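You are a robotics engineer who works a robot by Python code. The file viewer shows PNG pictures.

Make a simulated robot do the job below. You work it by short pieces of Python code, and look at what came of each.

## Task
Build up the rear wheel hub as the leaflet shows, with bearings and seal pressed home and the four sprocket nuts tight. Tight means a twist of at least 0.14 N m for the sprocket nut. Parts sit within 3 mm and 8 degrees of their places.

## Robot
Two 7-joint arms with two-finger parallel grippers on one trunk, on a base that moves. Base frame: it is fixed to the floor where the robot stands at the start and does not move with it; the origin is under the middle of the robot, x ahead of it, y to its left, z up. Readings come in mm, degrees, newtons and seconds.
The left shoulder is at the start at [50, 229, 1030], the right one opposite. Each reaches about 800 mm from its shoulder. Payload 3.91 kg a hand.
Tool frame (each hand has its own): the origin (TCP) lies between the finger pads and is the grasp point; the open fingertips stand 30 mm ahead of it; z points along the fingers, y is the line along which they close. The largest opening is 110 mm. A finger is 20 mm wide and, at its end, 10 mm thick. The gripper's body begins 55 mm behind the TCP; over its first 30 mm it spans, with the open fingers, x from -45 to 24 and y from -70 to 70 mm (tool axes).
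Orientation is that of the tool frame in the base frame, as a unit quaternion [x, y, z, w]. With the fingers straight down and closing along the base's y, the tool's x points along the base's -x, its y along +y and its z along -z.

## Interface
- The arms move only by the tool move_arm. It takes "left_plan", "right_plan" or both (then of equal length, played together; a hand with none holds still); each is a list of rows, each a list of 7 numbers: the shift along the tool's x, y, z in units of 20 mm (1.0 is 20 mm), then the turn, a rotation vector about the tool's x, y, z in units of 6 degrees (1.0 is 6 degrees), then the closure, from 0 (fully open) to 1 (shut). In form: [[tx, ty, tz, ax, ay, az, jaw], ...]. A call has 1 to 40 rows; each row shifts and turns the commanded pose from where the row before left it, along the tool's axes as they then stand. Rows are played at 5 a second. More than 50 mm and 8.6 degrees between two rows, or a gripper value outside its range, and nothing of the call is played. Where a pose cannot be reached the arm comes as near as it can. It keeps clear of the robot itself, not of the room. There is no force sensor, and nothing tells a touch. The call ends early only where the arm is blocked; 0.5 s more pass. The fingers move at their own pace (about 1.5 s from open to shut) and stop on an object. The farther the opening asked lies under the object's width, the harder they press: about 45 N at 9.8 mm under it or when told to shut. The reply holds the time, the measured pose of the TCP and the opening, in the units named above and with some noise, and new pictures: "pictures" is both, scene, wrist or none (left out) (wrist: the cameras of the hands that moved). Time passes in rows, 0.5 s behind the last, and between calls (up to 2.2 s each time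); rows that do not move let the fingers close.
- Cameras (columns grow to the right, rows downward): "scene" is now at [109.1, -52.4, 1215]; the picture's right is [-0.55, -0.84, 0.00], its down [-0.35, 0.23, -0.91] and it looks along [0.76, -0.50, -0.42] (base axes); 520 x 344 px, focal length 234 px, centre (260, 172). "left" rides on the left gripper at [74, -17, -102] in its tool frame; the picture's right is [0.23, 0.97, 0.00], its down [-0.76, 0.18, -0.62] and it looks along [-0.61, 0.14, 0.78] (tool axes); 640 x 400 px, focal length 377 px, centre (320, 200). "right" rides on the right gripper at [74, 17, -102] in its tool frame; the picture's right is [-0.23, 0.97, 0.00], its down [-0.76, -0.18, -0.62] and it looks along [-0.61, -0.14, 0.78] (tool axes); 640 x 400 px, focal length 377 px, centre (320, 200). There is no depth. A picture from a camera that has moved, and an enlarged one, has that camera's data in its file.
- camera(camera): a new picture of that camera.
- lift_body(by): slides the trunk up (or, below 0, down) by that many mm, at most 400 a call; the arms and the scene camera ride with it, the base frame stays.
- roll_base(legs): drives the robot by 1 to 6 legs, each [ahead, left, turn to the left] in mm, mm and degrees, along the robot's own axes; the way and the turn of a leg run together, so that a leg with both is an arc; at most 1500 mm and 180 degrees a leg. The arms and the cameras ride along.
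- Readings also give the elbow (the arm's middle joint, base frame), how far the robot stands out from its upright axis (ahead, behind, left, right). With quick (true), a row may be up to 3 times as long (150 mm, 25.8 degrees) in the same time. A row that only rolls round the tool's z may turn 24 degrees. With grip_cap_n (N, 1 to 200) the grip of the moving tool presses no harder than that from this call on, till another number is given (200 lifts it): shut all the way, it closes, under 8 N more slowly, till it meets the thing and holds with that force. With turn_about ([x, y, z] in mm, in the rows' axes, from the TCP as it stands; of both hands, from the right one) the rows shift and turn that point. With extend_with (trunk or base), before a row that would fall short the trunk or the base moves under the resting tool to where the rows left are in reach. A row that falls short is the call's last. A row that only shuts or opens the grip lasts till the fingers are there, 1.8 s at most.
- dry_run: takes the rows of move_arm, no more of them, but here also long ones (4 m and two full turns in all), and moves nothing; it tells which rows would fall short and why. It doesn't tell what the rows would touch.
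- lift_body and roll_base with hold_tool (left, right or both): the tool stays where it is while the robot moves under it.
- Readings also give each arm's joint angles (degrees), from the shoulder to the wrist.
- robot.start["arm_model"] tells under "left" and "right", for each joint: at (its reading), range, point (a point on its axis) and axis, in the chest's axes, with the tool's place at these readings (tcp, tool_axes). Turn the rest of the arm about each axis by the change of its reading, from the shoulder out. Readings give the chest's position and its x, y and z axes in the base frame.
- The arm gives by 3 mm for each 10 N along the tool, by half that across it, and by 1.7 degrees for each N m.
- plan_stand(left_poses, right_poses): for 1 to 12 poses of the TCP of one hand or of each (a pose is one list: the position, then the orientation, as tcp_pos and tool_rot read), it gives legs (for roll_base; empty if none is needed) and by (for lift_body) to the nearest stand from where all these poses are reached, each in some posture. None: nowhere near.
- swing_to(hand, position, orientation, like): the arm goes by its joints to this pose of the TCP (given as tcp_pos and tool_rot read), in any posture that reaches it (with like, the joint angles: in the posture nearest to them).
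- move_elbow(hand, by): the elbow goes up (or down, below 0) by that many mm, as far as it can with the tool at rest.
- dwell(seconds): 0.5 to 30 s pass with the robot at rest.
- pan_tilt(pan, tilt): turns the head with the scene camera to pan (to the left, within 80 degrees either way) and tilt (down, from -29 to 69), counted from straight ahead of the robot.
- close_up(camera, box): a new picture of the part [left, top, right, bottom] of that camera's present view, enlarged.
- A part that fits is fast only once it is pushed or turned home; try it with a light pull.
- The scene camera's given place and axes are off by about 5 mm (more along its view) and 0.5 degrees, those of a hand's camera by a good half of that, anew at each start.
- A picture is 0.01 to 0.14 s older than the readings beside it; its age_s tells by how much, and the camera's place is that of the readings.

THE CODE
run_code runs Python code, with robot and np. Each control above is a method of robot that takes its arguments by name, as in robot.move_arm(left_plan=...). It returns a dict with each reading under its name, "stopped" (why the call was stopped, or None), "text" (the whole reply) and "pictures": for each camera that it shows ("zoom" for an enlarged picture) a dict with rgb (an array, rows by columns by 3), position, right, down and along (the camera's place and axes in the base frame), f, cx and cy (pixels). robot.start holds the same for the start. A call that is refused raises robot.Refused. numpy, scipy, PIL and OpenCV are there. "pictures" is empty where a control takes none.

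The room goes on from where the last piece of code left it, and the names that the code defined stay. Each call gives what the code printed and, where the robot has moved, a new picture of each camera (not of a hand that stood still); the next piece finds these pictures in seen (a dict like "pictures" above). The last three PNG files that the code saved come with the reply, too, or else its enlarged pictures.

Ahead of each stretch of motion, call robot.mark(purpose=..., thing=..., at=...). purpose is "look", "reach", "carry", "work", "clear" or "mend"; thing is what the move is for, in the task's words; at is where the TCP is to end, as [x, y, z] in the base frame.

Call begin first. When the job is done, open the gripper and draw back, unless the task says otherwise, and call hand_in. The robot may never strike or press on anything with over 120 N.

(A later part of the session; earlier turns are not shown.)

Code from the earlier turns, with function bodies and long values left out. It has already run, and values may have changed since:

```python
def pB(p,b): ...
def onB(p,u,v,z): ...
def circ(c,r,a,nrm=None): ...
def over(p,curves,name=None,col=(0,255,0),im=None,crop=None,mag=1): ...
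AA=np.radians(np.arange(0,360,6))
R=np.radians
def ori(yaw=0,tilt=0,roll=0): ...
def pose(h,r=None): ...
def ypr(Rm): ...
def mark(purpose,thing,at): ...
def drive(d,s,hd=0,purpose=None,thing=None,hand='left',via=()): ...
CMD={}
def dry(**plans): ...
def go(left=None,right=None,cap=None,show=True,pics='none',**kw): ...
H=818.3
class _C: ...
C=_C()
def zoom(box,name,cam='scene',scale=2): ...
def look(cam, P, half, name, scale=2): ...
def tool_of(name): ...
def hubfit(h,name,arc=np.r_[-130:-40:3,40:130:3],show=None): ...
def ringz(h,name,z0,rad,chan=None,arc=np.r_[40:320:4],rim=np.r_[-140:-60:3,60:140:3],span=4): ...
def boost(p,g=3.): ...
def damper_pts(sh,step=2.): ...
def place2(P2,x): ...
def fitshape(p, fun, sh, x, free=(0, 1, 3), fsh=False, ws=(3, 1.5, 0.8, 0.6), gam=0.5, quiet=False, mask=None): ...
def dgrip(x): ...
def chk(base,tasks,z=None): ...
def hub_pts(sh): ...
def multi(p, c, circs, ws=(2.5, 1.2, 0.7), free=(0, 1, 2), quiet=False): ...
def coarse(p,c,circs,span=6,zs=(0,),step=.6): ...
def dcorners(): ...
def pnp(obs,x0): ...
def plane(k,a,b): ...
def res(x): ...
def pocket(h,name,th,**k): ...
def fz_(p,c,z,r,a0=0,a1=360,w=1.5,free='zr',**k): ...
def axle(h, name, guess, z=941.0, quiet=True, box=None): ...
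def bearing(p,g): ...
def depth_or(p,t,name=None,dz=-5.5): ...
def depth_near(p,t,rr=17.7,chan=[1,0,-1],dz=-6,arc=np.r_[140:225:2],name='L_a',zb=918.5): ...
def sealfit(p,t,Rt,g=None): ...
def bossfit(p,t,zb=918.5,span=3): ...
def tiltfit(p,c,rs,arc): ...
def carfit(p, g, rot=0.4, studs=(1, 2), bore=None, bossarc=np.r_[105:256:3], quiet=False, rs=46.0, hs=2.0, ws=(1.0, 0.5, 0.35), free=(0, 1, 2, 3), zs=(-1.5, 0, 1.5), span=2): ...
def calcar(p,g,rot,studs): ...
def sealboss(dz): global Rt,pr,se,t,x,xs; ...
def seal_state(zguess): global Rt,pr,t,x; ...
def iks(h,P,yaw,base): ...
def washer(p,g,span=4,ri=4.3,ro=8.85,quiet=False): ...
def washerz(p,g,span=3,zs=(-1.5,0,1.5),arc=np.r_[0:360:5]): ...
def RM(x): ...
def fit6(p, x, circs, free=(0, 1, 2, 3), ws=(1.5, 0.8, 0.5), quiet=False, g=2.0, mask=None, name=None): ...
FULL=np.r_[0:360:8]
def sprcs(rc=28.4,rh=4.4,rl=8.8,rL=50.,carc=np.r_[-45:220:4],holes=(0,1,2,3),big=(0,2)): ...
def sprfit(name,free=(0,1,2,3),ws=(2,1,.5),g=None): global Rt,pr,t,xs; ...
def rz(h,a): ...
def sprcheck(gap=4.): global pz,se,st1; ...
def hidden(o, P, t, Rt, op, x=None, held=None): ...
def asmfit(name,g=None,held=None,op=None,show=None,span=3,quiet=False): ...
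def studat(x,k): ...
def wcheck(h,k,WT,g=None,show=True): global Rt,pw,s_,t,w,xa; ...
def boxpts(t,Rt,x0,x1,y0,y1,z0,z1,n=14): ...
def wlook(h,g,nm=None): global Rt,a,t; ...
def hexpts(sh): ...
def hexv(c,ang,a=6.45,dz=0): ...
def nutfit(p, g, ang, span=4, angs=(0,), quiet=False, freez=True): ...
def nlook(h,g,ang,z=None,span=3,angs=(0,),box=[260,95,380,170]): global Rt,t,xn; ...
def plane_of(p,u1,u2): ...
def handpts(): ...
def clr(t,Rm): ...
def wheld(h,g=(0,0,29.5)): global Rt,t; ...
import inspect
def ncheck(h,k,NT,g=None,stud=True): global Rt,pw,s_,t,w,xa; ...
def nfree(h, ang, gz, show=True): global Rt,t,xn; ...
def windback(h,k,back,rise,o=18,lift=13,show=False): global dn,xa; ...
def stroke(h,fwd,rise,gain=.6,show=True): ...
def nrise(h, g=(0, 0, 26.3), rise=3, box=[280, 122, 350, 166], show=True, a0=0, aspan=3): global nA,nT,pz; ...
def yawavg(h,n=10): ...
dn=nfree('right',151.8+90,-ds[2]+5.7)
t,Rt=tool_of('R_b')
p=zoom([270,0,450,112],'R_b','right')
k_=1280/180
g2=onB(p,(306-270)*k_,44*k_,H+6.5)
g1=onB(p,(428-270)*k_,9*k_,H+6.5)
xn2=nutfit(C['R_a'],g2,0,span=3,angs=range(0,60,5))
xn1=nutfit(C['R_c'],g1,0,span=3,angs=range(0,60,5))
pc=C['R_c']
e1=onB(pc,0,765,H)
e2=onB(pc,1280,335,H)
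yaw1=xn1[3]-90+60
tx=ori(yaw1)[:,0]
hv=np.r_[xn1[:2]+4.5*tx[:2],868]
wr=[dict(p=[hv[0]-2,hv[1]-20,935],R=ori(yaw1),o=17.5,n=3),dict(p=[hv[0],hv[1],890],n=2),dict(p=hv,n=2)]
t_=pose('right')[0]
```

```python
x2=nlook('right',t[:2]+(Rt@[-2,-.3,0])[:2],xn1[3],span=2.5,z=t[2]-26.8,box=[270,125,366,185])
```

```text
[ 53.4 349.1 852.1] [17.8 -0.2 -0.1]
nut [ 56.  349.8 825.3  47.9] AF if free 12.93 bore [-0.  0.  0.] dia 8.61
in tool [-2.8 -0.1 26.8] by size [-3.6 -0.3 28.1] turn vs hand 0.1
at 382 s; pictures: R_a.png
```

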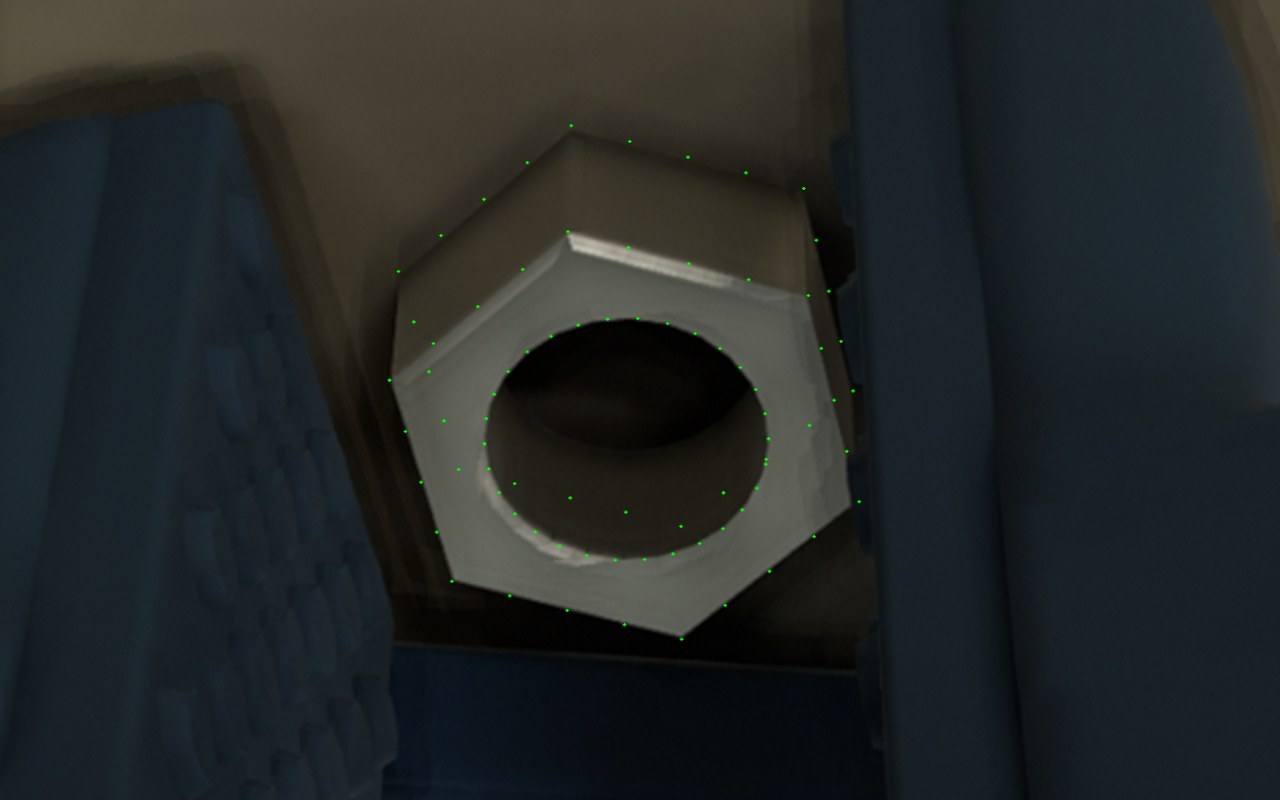

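```python
go(right=[dict(d=[0,0,-1.4],n=1),dict(o=0,n=1)],cap=25)
def nheld(h,g,box=[270,125,366,185]):
    nm=h[0].upper()+'_a'; p=zoom(box,nm,h); t,Rt=tool_of(nm); cs=[(4.35,0,np.r_[0:360:5],None)]
    c=coarse(p,t+Rt@np.array(g,float),cs,span=2,step=.15); c1=multi(p,c,cs,ws=(.3,.2),quiet=True); c=multi(p,c,cs,ws=(.3,.2),free=(0,1),quiet=True)
    print('free depth',(Rt.T@(c1-t)).round(2),'fixed',(Rt.T@(c-t)).round(2),'tool z',t[2].round(1))
    q=dict(p); q['rgb']=255*(np.asarray(p['rgb'])/255.)**.6; a=ypr(Rt)[0]+90
    over(q,[circ(c,4.35,AA[::2]),hexv(c,a,6.5),hexv(c,a,6.5,-6.5)],nm); return Rt.T@(c-t)
NR_T=nheld('right',[-3.3,0,26.7])
```

```text
t 382.5 base [-353.9  306.7] 0.0 stopped None out [472.0, 295.0, 562.0, 305.0] chest z 1033.6
  right [ 52.2 348.8 852.6] ypr [17.9 -0.1 -0. ] open 12.3 q [93.3, 8.6, -92.2, 93.8, -86.8, 88.2, -112.7] elb [   6.8   52.5 1052.4]
   reading - aim [-1.5  0.7  1.6]
free depth [-4.2 -0.  26.6] fixed [-4.3 -0.  26.7] tool z 852.5
at 383 s; pictures: scene, right, R_a.png
```

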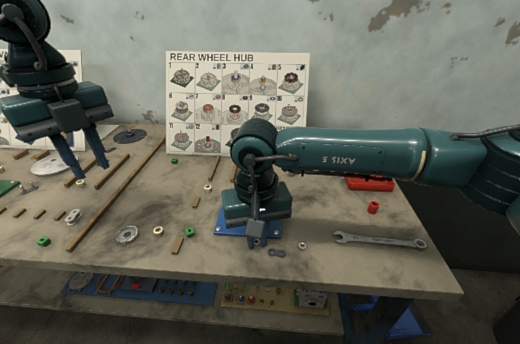

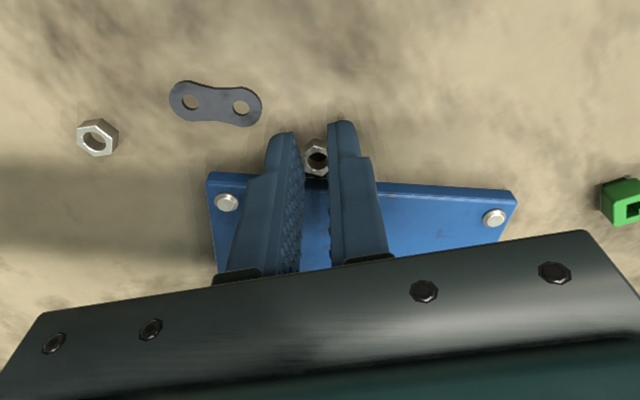

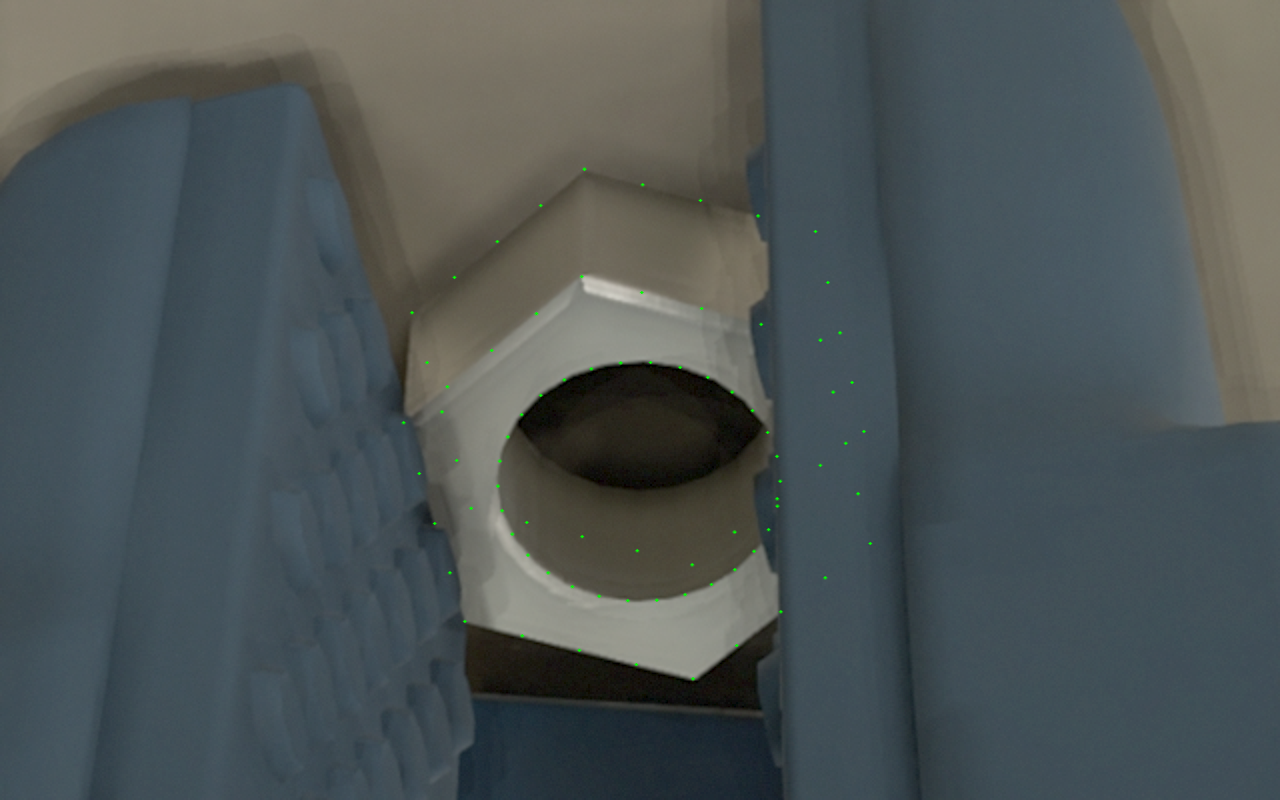

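```python
look('right',xn2[:3],16,'R_c'); xn2=nutfit(C['R_c'],xn2[:3],xn2[3],span=4)
yaw2=xn2[3]-90+300
wr=[dict(d=[-3,-1,22],n=1),dict(p=[48,335,950],n=2),dict(p=[46,260,1000],R=ori(24),n=2),dict(p=[46,0,1005],R=ori(40),n=6)]
wl=[dict(n=4),dict(p=[52,300,1000],R=ori(yaw2),o=21,n=8),dict(p=[xn2[0]-3,xn2[1]+2,955],n=2),dict(p=[xn2[0]-1,xn2[1],890],n=2),dict(p=[xn2[0]-1,xn2[1],868],n=2)]
dry(left=wl,right=wr)
mark('reach','sprocket nut',[xn2[0],xn2[1],851.5])
go(left=wl,right=wr)
x2=nlook('left',xn2,xn2[3],span=4)
```

```text
nut [ 54.5 260.7 824.8  13.4] AF if free 13.13 bore [-0.1  0.   0. ] dia 8.79
18 rows: every row is in reach
t 386.6 base [-353.9  306.7] 0.0 stopped None out [468.0, 295.0, 297.0, 564.0] chest z 1033.5
  left [ 52.7 263.2 866.8] ypr [-136.7    0.1   -0. ] open 20.4 q [109.1, 5.6, -107.2, 93.0, -71.0, 74.6, 125.2] elb [  -4.5  546.  1129.7]
  right [  44.4    0.3 1007.1] ypr [39.7  0.1  0. ] open 12.4 q [105.7, 63.8, -78.4, 108.2, -74.5, 111.9, -171.6] elb [-152.1 -191.1 1081.4]
   reading - aim [-0.8  2.5 -1.2]
   reading - aim [-1.6  0.3  2.1]
[ 51.8 259.2 866.3] [-136.7    0.2    0. ]
nut [ 53.8 258.6 824.8  13.1] AF if free 13.19 bore [0.  0.1 0. ] dia 8.63
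in tool [ 1.1  1.8 41.5] by size [ 1.9  1.5 40.2] turn vs hand -0.2
at 387 s; pictures: scene, right, left, R_c.png, L_a.png
```

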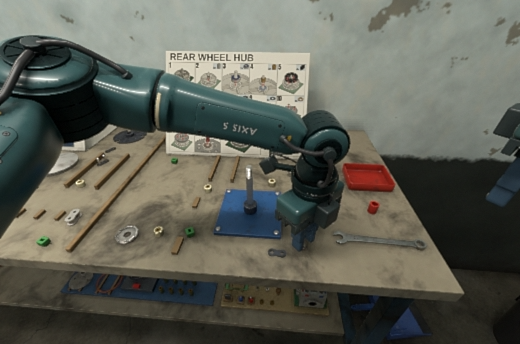

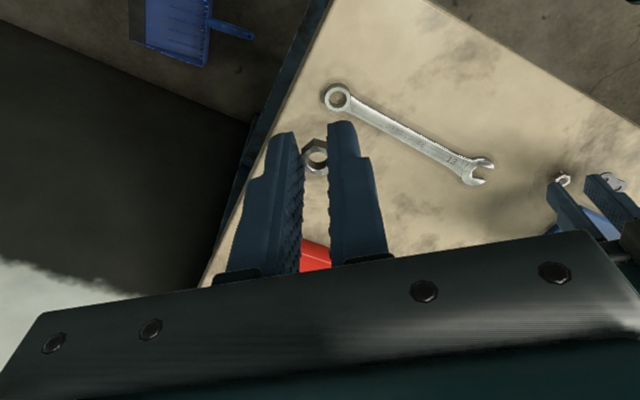

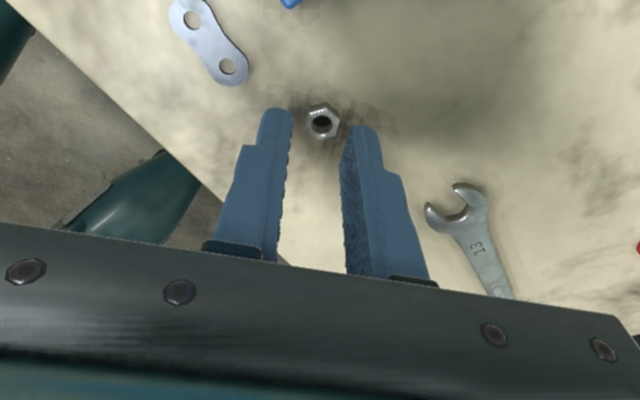

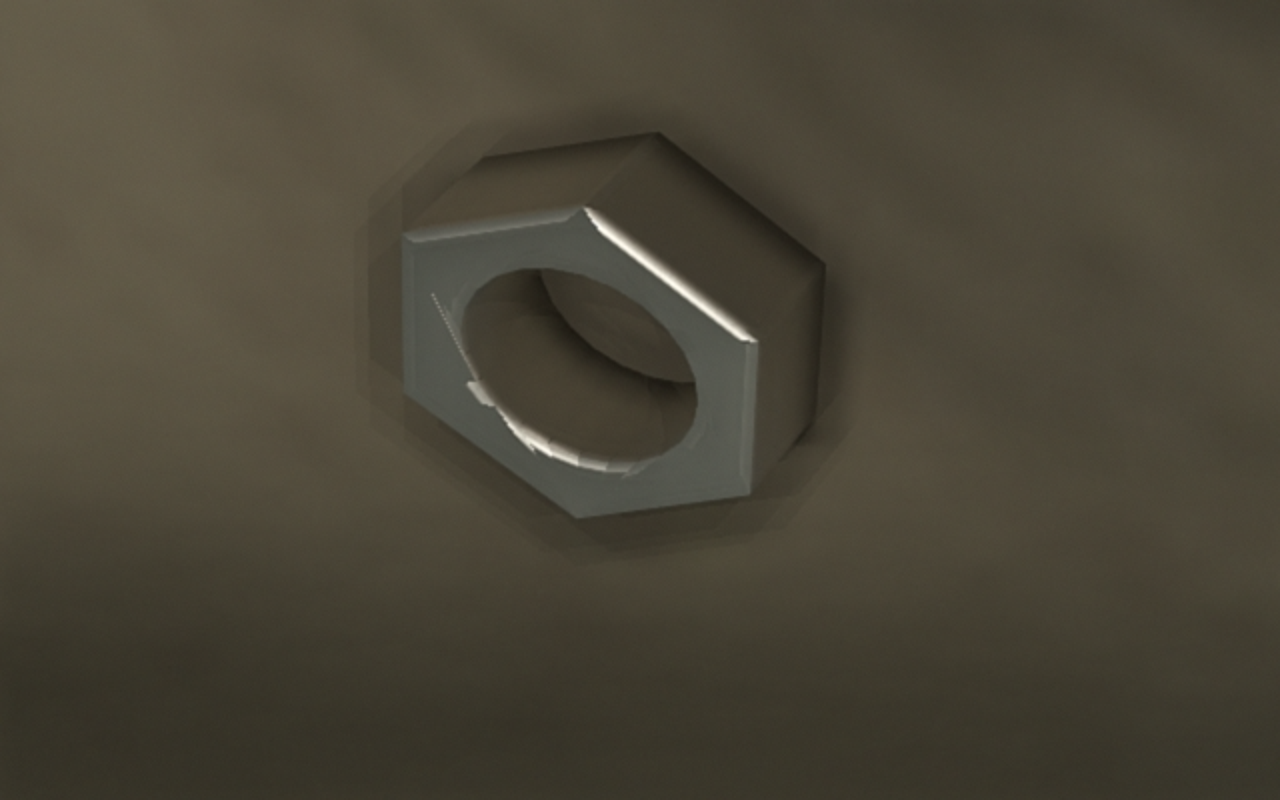

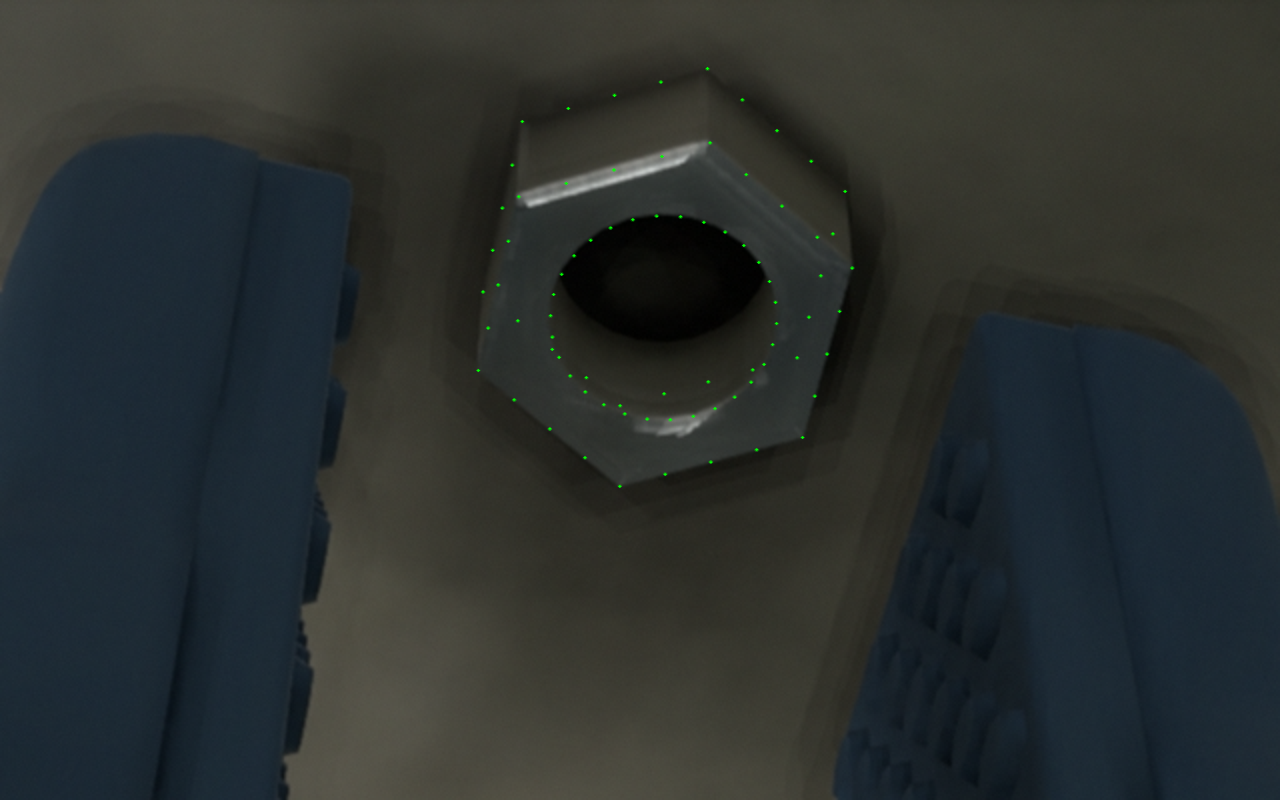

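```python
go(left=[dict(d=[1.5,-.4,-6],n=1),dict(d=[0,0,-9.3],n=2)])
t_=pose('left')[0]
x2=nlook('left',t_[:2]+[0,-1.5],xn2[3],span=3,z=H+6.5,box=[270,115,366,175])
```

```text
t 387.4 base [-353.9  306.7] 0.0 stopped None out [469.0, 295.0, 295.0, 564.0] chest z 1033.5
  left [ 52.8 261.  851.4] ypr [-136.7    0.1   -0. ] open 20.4 q [107.7, 5.2, -108.4, 93.0, -72.3, 73.2, 125.6] elb [  -1.3  541.9 1123.8]
   reading - aim [-2.2  0.7 -1.3]
[ 52.  260.  851.2] [-136.6    0.2   -0.1]
nut [ 54.1 260.  824.8  13.2] AF if free 13.04 bore [-0.  0.  0.] dia 8.65
in tool [ 1.6  1.5 26.4] by size [ 1.4  1.5 26.6] turn vs hand -0.2
at 387 s; pictures: scene, left, L_a.png
```

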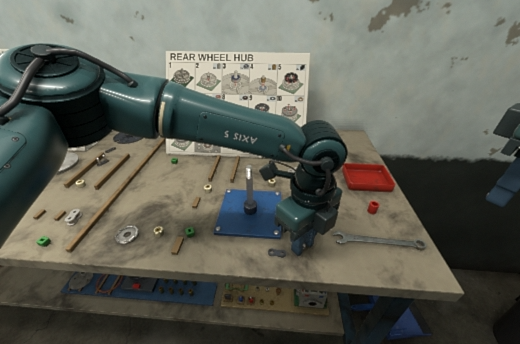

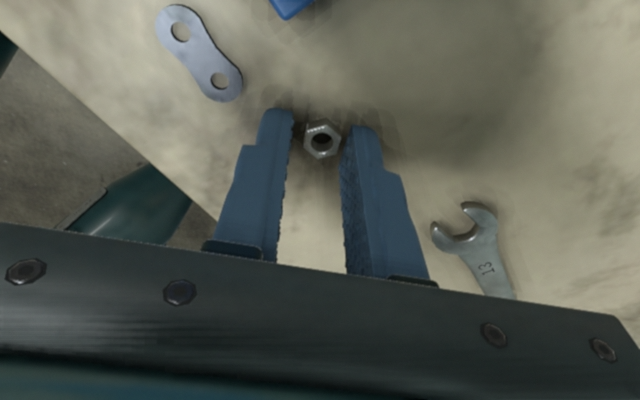

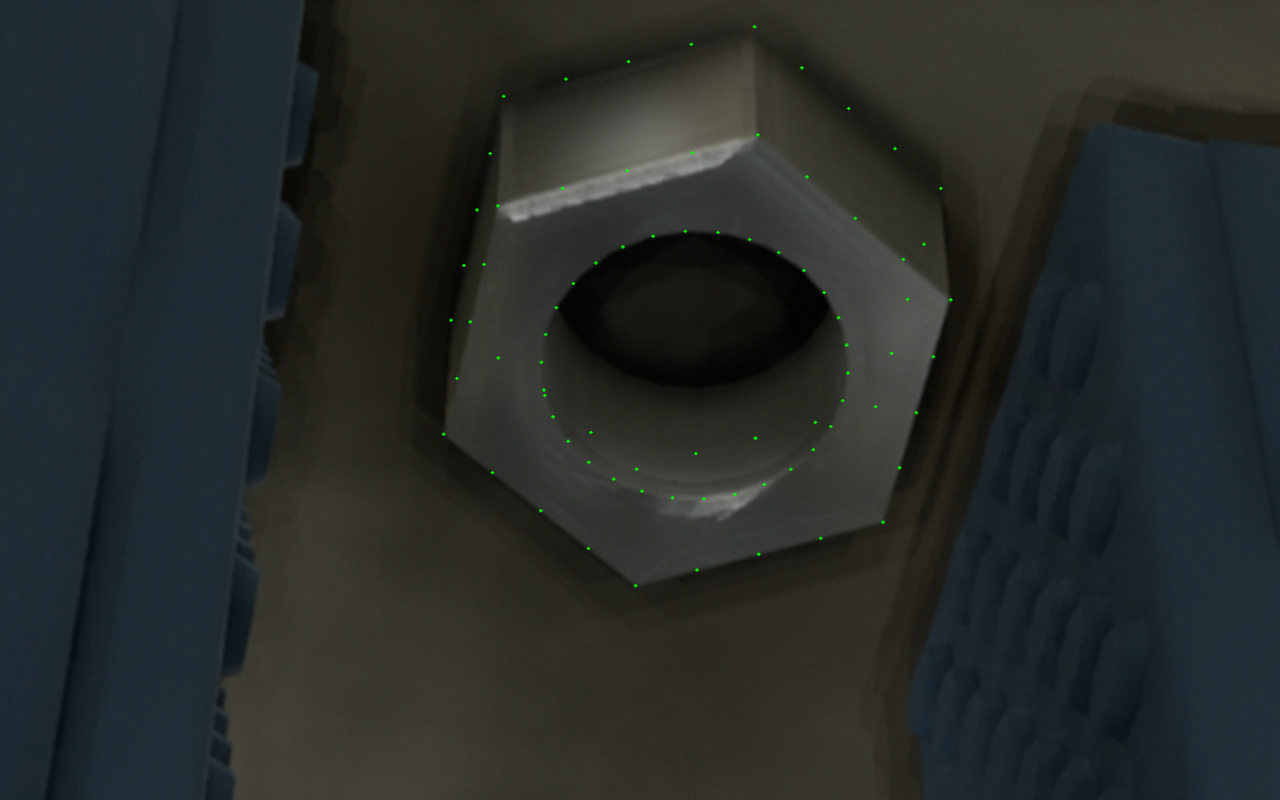

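```python
go(left=[dict(d=[1.9,0,0],n=1),dict(o=0,n=1)],cap=25)
NL_T=nheld('left',[0.3,0,26.5],box=[270,115,366,175])
```

```text
t 388.5 base [-353.9  306.7] 0.0 stopped None out [471.0, 295.0, 295.0, 564.0] chest z 1033.5
  left [ 56.1 261.  852.6] ypr [-136.6    0.1   -0. ] open 12.0 q [107.6, 5.2, -108.4, 92.5, -72.3, 73.3, 125.2] elb [  -1.5  547.4 1123.3]
   reading - aim [-0.8  0.7 -0.1]
free depth [-0.6 -0.1 25.8] fixed [-1.  -0.  26.5] tool z 851.4
at 389 s; pictures: scene, left, L_a.png
```

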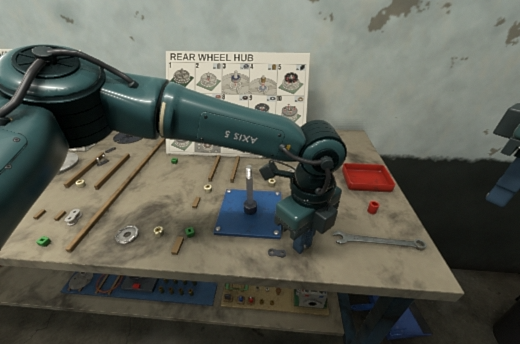

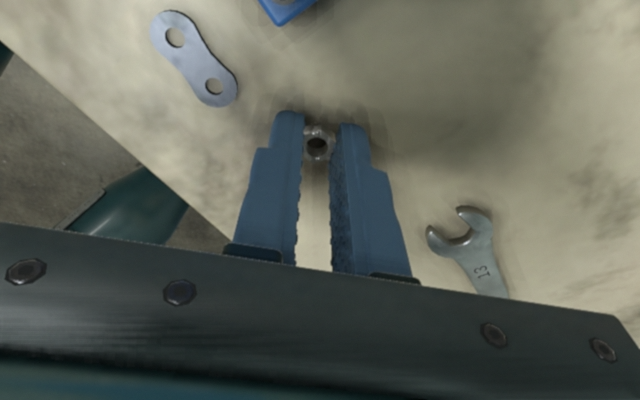

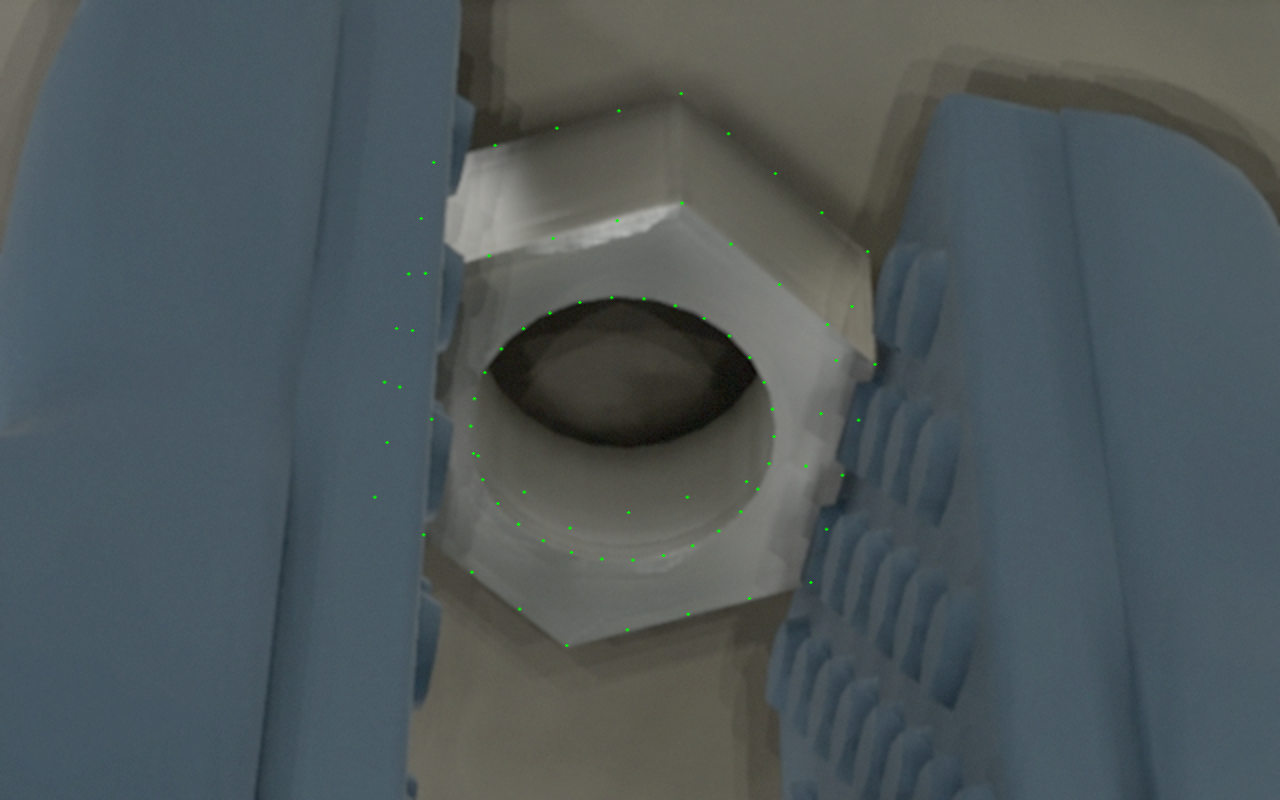

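```python
wl=[dict(d=[-2,0,25],n=1),dict(p=[50,262,935],n=2),dict(p=[52,285,992],R=ori(238),n=2),dict(p=[66,412,1005],R=ori(278),n=5)]
dry(left=wl)
mark('carry','sprocket nut',[66,412,1005])
go(left=wl)
drive(-345,985,0,'carry','sprocket nut','left')
NL_T=nheld('left',NL_T,box=[270,115,366,175])
```

```text
10 rows: every row is in reach
t 391.0 base [-353.9  306.7] 0.0 stopped None out [474.0, 295.0, 437.0, 564.0] chest z 1033.5
  left [  64.1  412.7 1004.1] ypr [-82.    0.3  -0. ] open 12.0 q [127.8, 30.7, -107.9, 101.5, -58.1, 86.9, 162.8] elb [ -82.9  677.  1196.9]
   reading - aim [-1.9  0.7 -0.9]
t 397.2 base [-347.3  990.3] 0.1 stopped None out [474.0, 295.0, 437.0, 564.0] chest z 1035.2
  left [  73.6 1095.4 1003.8] ypr [-82.2   0.2  -0.1] open 12.0 q [127.8, 30.7, -107.9, 101.5, -58.1, 86.9, 162.7] elb [ -71.3 1360.3 1201.7]
  right [  54.   682.4 1006.3] ypr [39.7  0.  -0.1] open 12.4 q [105.7, 63.8, -78.4, 108.2, -74.5, 111.9, -171.6] elb [-144.2  491.5 1079.5]
free depth [-0.4 -0.1 25.6] fixed [-1.  -0.  26.5] tool z 1002.2
at 397 s; pictures: scene, right, left, L_a.png
```

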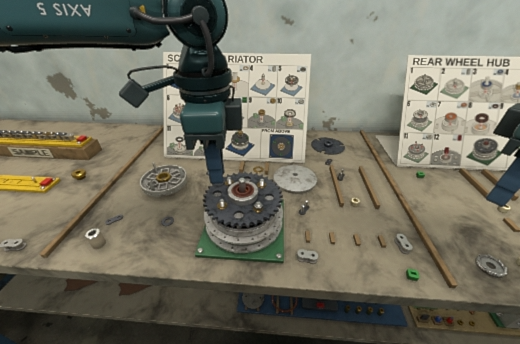

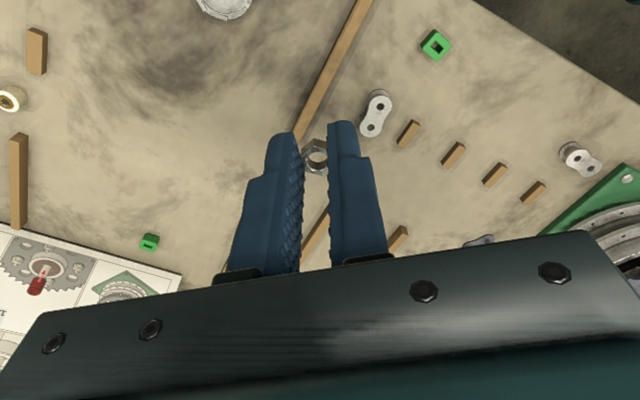

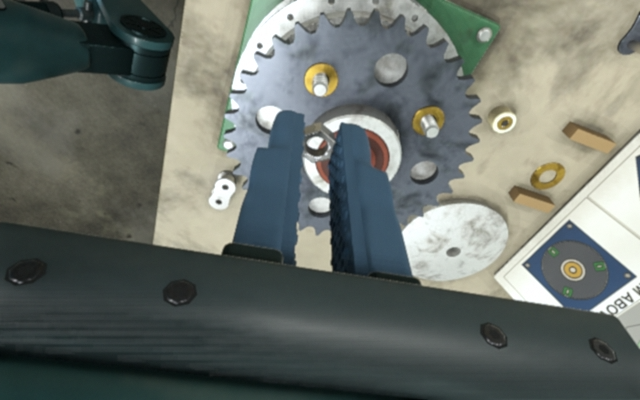

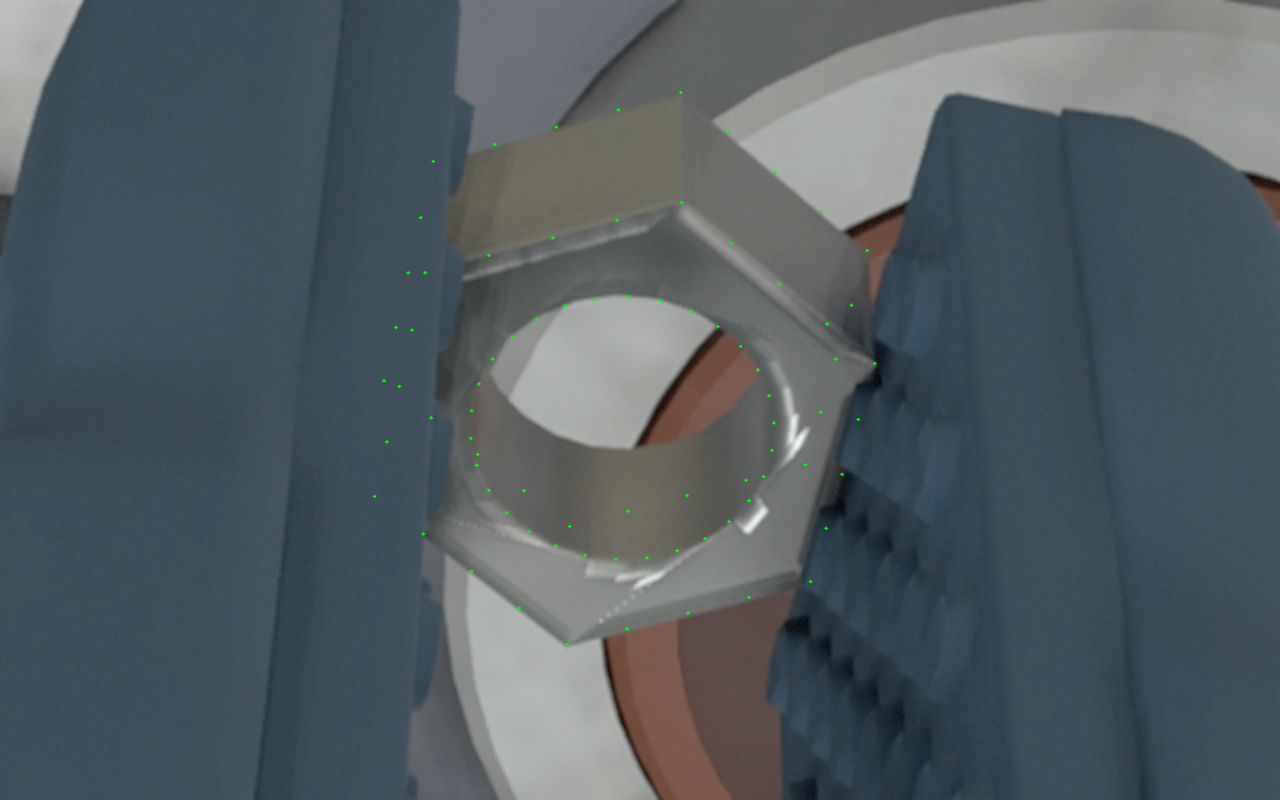

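```python
src=inspect.getsource(ncheck).replace("zoom([160,0,480,200],nm,h)","zoom([150,40,490,252],nm,h)").replace("zoom([262,112,368,178],nm2,h)","zoom([262,110,374,180],nm2,h)"); exec(src)
NL_T=np.array([-.85,0,26.2])
pw=zoom([160,0,480,200],'L_b','left'); t,Rt=tool_of('L_b')
xa,cv=asmfit('L_b',g=[106.5,1059.5,920.5,0],held=(NL_T,7.5,6.5),op=12.6,span=4)
s1=studat(xa,1); dlt=s1-(t+Rt@NL_T); print(t,s1,dlt)
go(left=[dict(d=[dlt[0],dlt[1],-28],R=ori(280),n=2),dict(d=[0,0,dlt[2]+28+6.5+4],n=2)])
print(ncheck('left',1,NL_T))
```

```text
fit [ 107.36 1059.8   921.09   -0.45    0.      0.  ] 226 mad 0.104 bias [-0.27, -0.15, 0.02, 0.03, 0.03, 0.05, 0.1]
[  73.6 1093.6 1002.2] [  75.1 1092.6  920.8] [  1.4  -0.  -55.2]
t 398.5 base [-347.3  990.1] 0.1 stopped None out [476.0, 295.0, 439.0, 564.0] chest z 1035.2
  left [  75.1 1095.7  958.4] ypr [-80.2   0.2   0. ] open 12.0 q [124.2, 31.1, -110.7, 105.1, -62.4, 81.5, 166.4] elb [ -60.6 1364.1 1182. ]
   reading - aim [ 0.   0.2 -0.7]
fit [ 106.58 1060.63  922.31   -0.58    0.      0.  ] 157 mad 0.121 bias [0.01, 0.1, -0.07, 0.14, 0.03]
stud - nut top [  0.2  -0.5 -10.1] nut in tool [-0.8 -0.1 26.2] [-80.1   0.2   0. ]
[  0.2  -0.5 -10.1]
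at 398 s; pictures: scene, left, L_a.png
```

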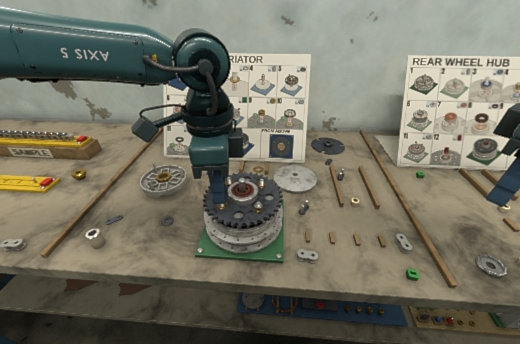

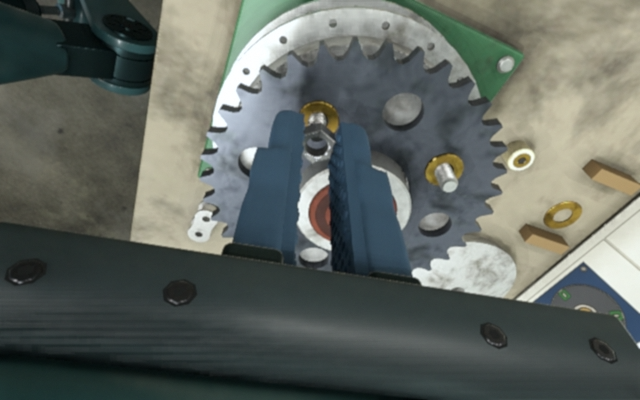

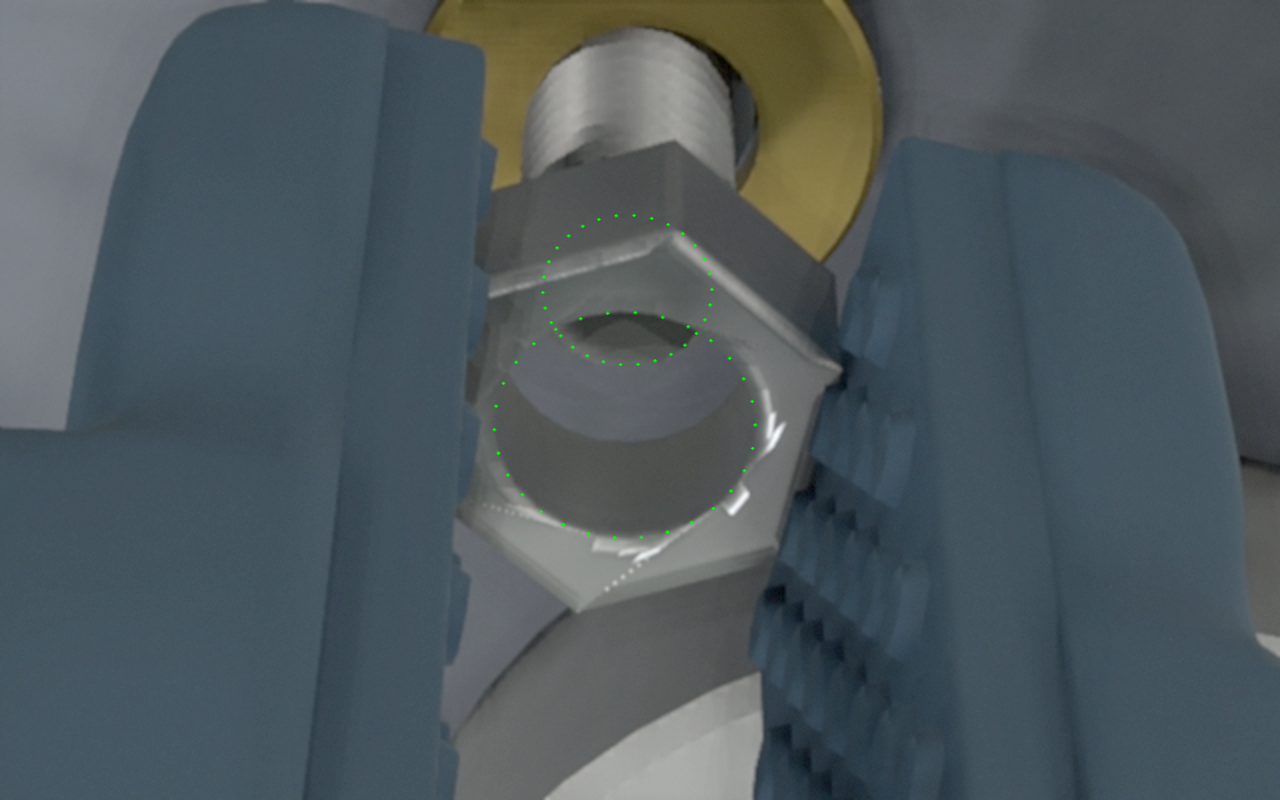

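```python
ps=look('scene',[108,1060,905],85,'S_a')
```

```text
at 398 s; pictures: S_a.png
```

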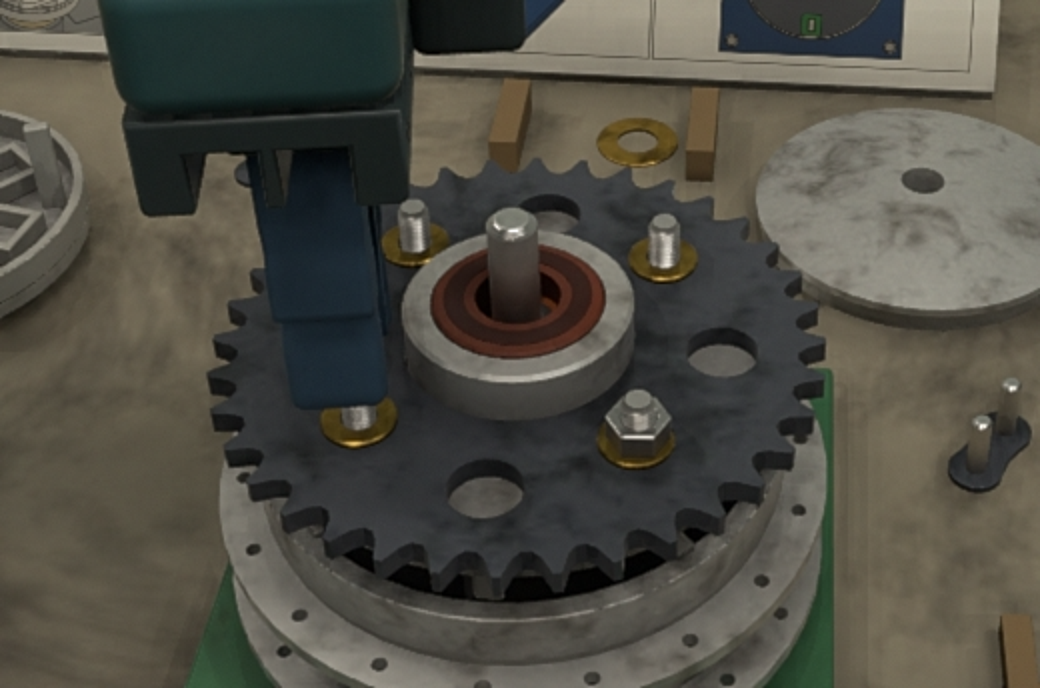

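```python
p=C['S_a']; c=onB(p,518,296,920.5); print(c)
A=np.r_[0:360:5]
cs=[((0,0,0),12.95,np.r_[40:320:4]),((0,0,0),18.,np.r_[30:330:4]),((0,0,-1.3),26.9,np.r_[100:260:4])]+[((46*np.cos(R(45+90*k)),46*np.sin(R(45+90*k)),-.3),2.98,FULL) for k in (0,2,3)]+[((50*np.cos(R(90*k)),50*np.sin(R(90*k)),-14.4),8.8,np.r_[0:360:6]) for k in (2,3)]
x,cv=fit6(p,[*c,-.5],cs,free=(0,1,3),ws=(1.5,.8,.5))
x6,cv=fit6(p,x,cs,free=(0,1,2,3,4,5),ws=(.6,.5),name='S_a')
for z in (21,22,23,24): print(z,pB(p,x[:3]+[0,0,z]))
zoom([232,172,252,186],'S_b','scene'); p=C['S_b']
over(p,[circ(x[:3]+[0,0,22.7],4.2,AA[::2]),circ(x[:3]+[0,0,20.9],6,AA[::2])],'S_b')
```

```text
[ 108.2 1059.7  920.5]
fit [ 108.38 1059.79  920.5    -0.58    0.      0.  ] 412 mad 0.120 bias [0.02, 0.03, 0.15, -0.05, 0.06, 0.04, 0.12, 0.05]
fit [ 107.97 1059.71  920.9    -0.63   -0.21    0.03] 422 mad 0.098 bias [0.0, 0.01, 0.1, 0.08, 0.05, 0.02, 0.01, 0.02]
21 [513.9 227.3]
22 [513.7 224. ]
23 [513.5 220.6]
24 [513.3 217.3]
at 398 s; pictures: S_a.png, S_b.png
```

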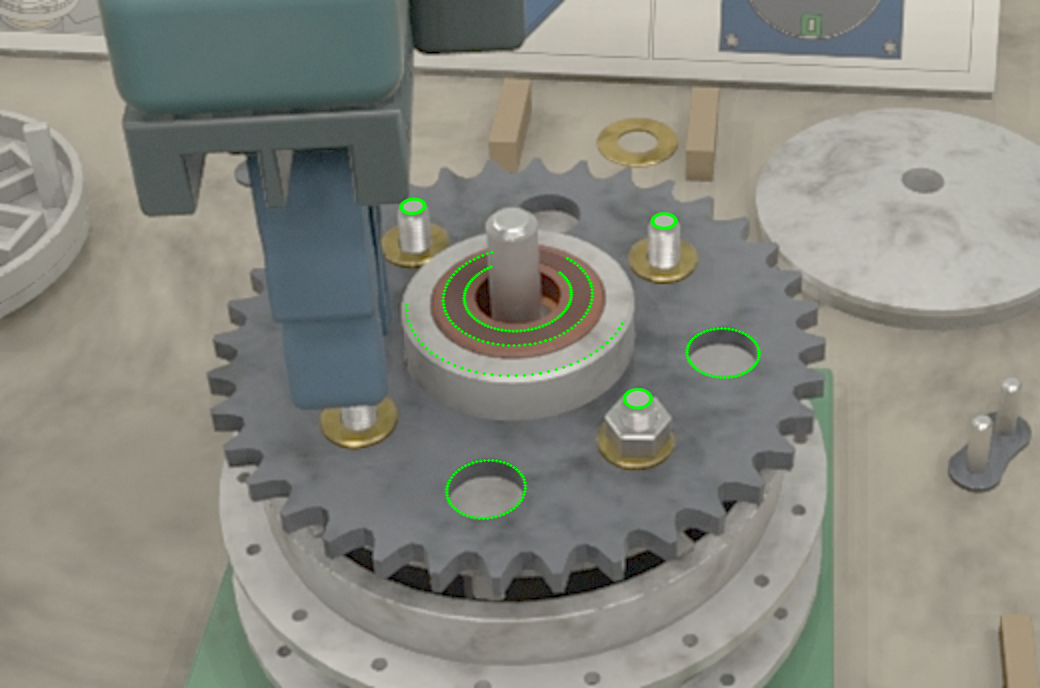

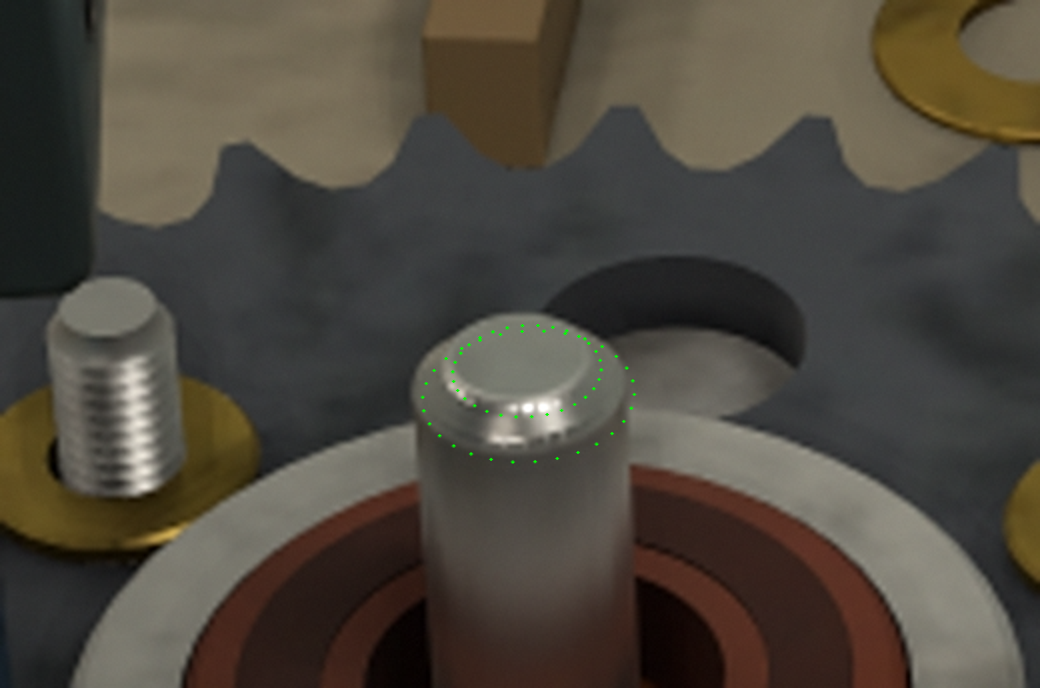

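```python
go(left=[dict(d=[.15,-.4,-2.2],n=1),dict(d=[0,0,-4.6],n=2)])
e=ncheck('left',1,NL_T)
if e[2]>-4.8 and np.linalg.norm(e[:2])<1.2:
    go(left=[dict(d=[.5*e[0],.5*e[1],e[2]-1.3-1.6],n=3)])
    rs=nrise('left',g=NL_T,rise=.8,box=[278,120,353,167])
```

```text
t 399.4 base [-347.3  990.1] 0.1 stopped None out [477.0, 295.0, 438.0, 564.0] chest z 1033.1
  left [  75.7 1094.8  952.3] ypr [-80.2   0.2  -0.1] open 12.0 q [123.6, 31.0, -111.1, 105.3, -63.0, 80.7, 166.7] elb [ -59.7 1363.5 1180.3]
   reading - aim [ 0.6 -0.2 -0. ]
fit [ 107.79 1059.41  922.32   -0.51    0.      0.  ] 151 mad 0.115 bias [0.07, -0.01, 0.1, 0.02]
stud - nut top [-0.3  0.3 -4.1] nut in tool [-0.8 -0.1 26.2] [-80.2   0.2   0. ]
t 400.3 base [-347.3  990.1] 0.1 stopped None out [476.0, 295.0, 439.0, 565.0] chest z 1033.1
  left [  75.  1094.6  947. ] ypr [-80.3   0.3   0.1] open 12.0 q [123.2, 31.2, -111.4, 105.9, -63.6, 80.0, 167.0] elb [ -59.5 1363.2 1178. ]
   reading - aim [-0.1 -0.6  1.7]
rise 0.72 nut in tool [-0.8 -0.1 26.2] nut turned in fingers 0.2 (clockwise +) yaw -80.2
at 400 s; pictures: scene, left, L_a.png
```

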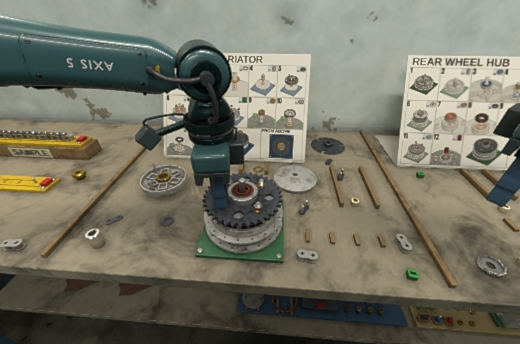

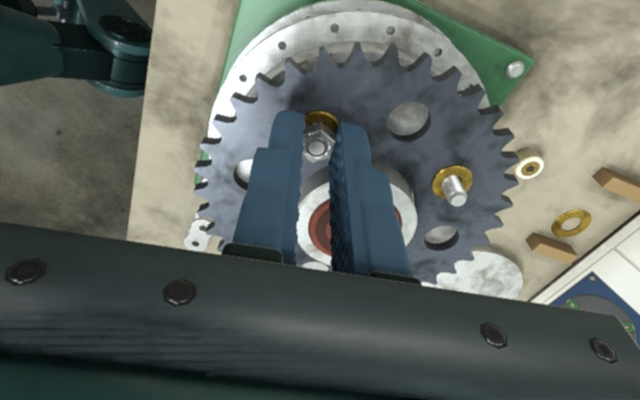

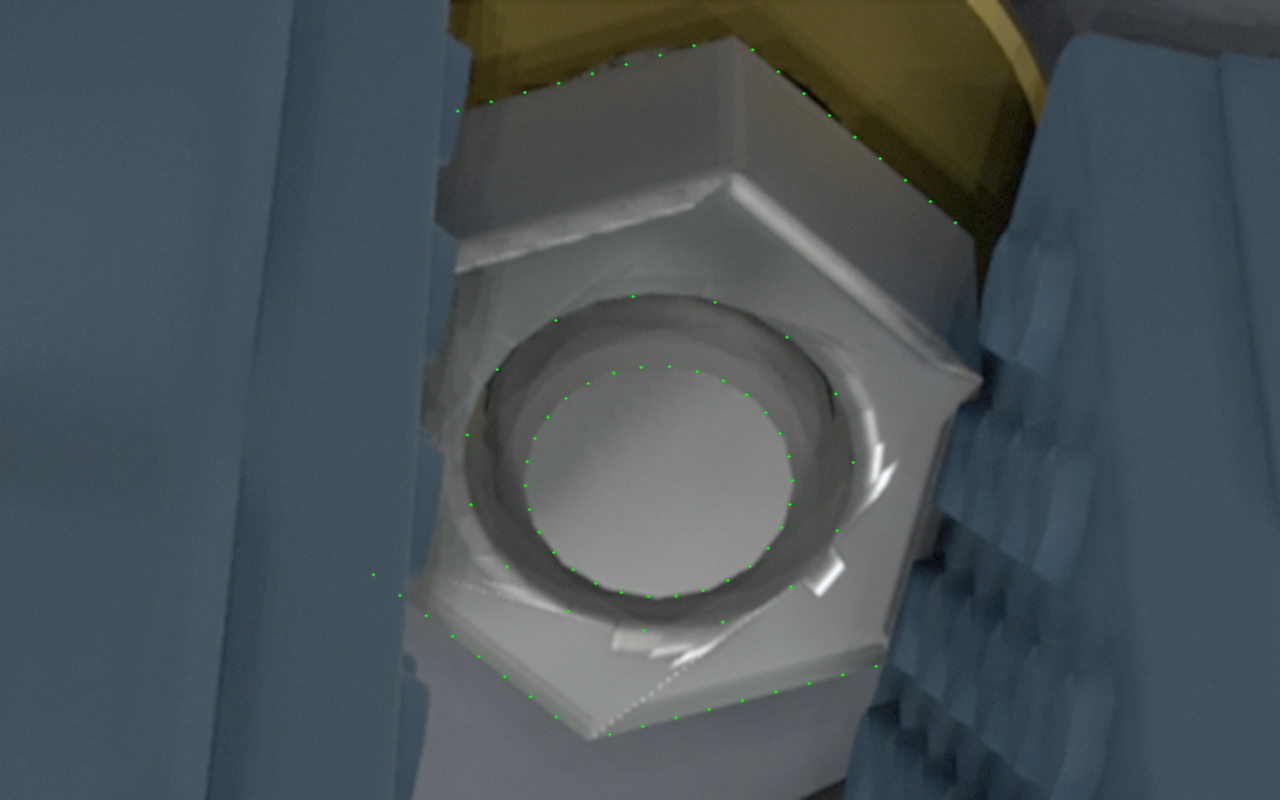

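```python
BOXN={'left':[278,120,353,167],'right':[275,124,350,171]}
def stroke(h,fwd,rise,gain=.6,show=True,**kw):
    assert np.linalg.norm(dn[:2])<3.5
    go(**{h:[dict(d=[gain*dn[0],gain*dn[1],dn[2]+26.3],n=2),dict(o=0,n=1),dict(d=[0,0,-1.25*fwd/360],spin=8,n=1),dict(spin=fwd-8,n=int(np.ceil((fwd-8)/23.5)))]})
    return nrise(h,g=[0,0,26.3],rise=min(5.7,rise+1.25*fwd/360),show=show,box=BOXN[h],**kw)
sh=CMD['left'][1]@[-.6,0,0]
wl=[dict(d=[sh[0],sh[1],-.3],spin=8,n=1),dict(spin=292,n=13)]
dry(left=wl)
mark('work','sprocket nut',CMD['left'][0])
go(left=wl,cap=200)
rs=nrise('left',rise=1.8,box=BOXN['left'])
```

```text
14 rows: every row is in reach
t 403.6 base [-347.3  990.1] 0.1 stopped None out [465.0, 295.0, 443.0, 564.0] chest z 1032.8
  left [  75.9 1092.4  946. ] ypr [-20.4   0.4  -0. ] open 11.9 q [101.2, 33.5, -84.5, 105.8, -78.1, 98.4, -126.6] elb [ -27.2 1372.6 1087.1]
   reading - aim [ 0.8 -2.2  1. ]
rise 1.72 nut in tool [ 0.7 -0.1 26.3] nut turned in fingers -0.1 (clockwise +) yaw -20.4
at 404 s; pictures: scene, left, L_a.png
```

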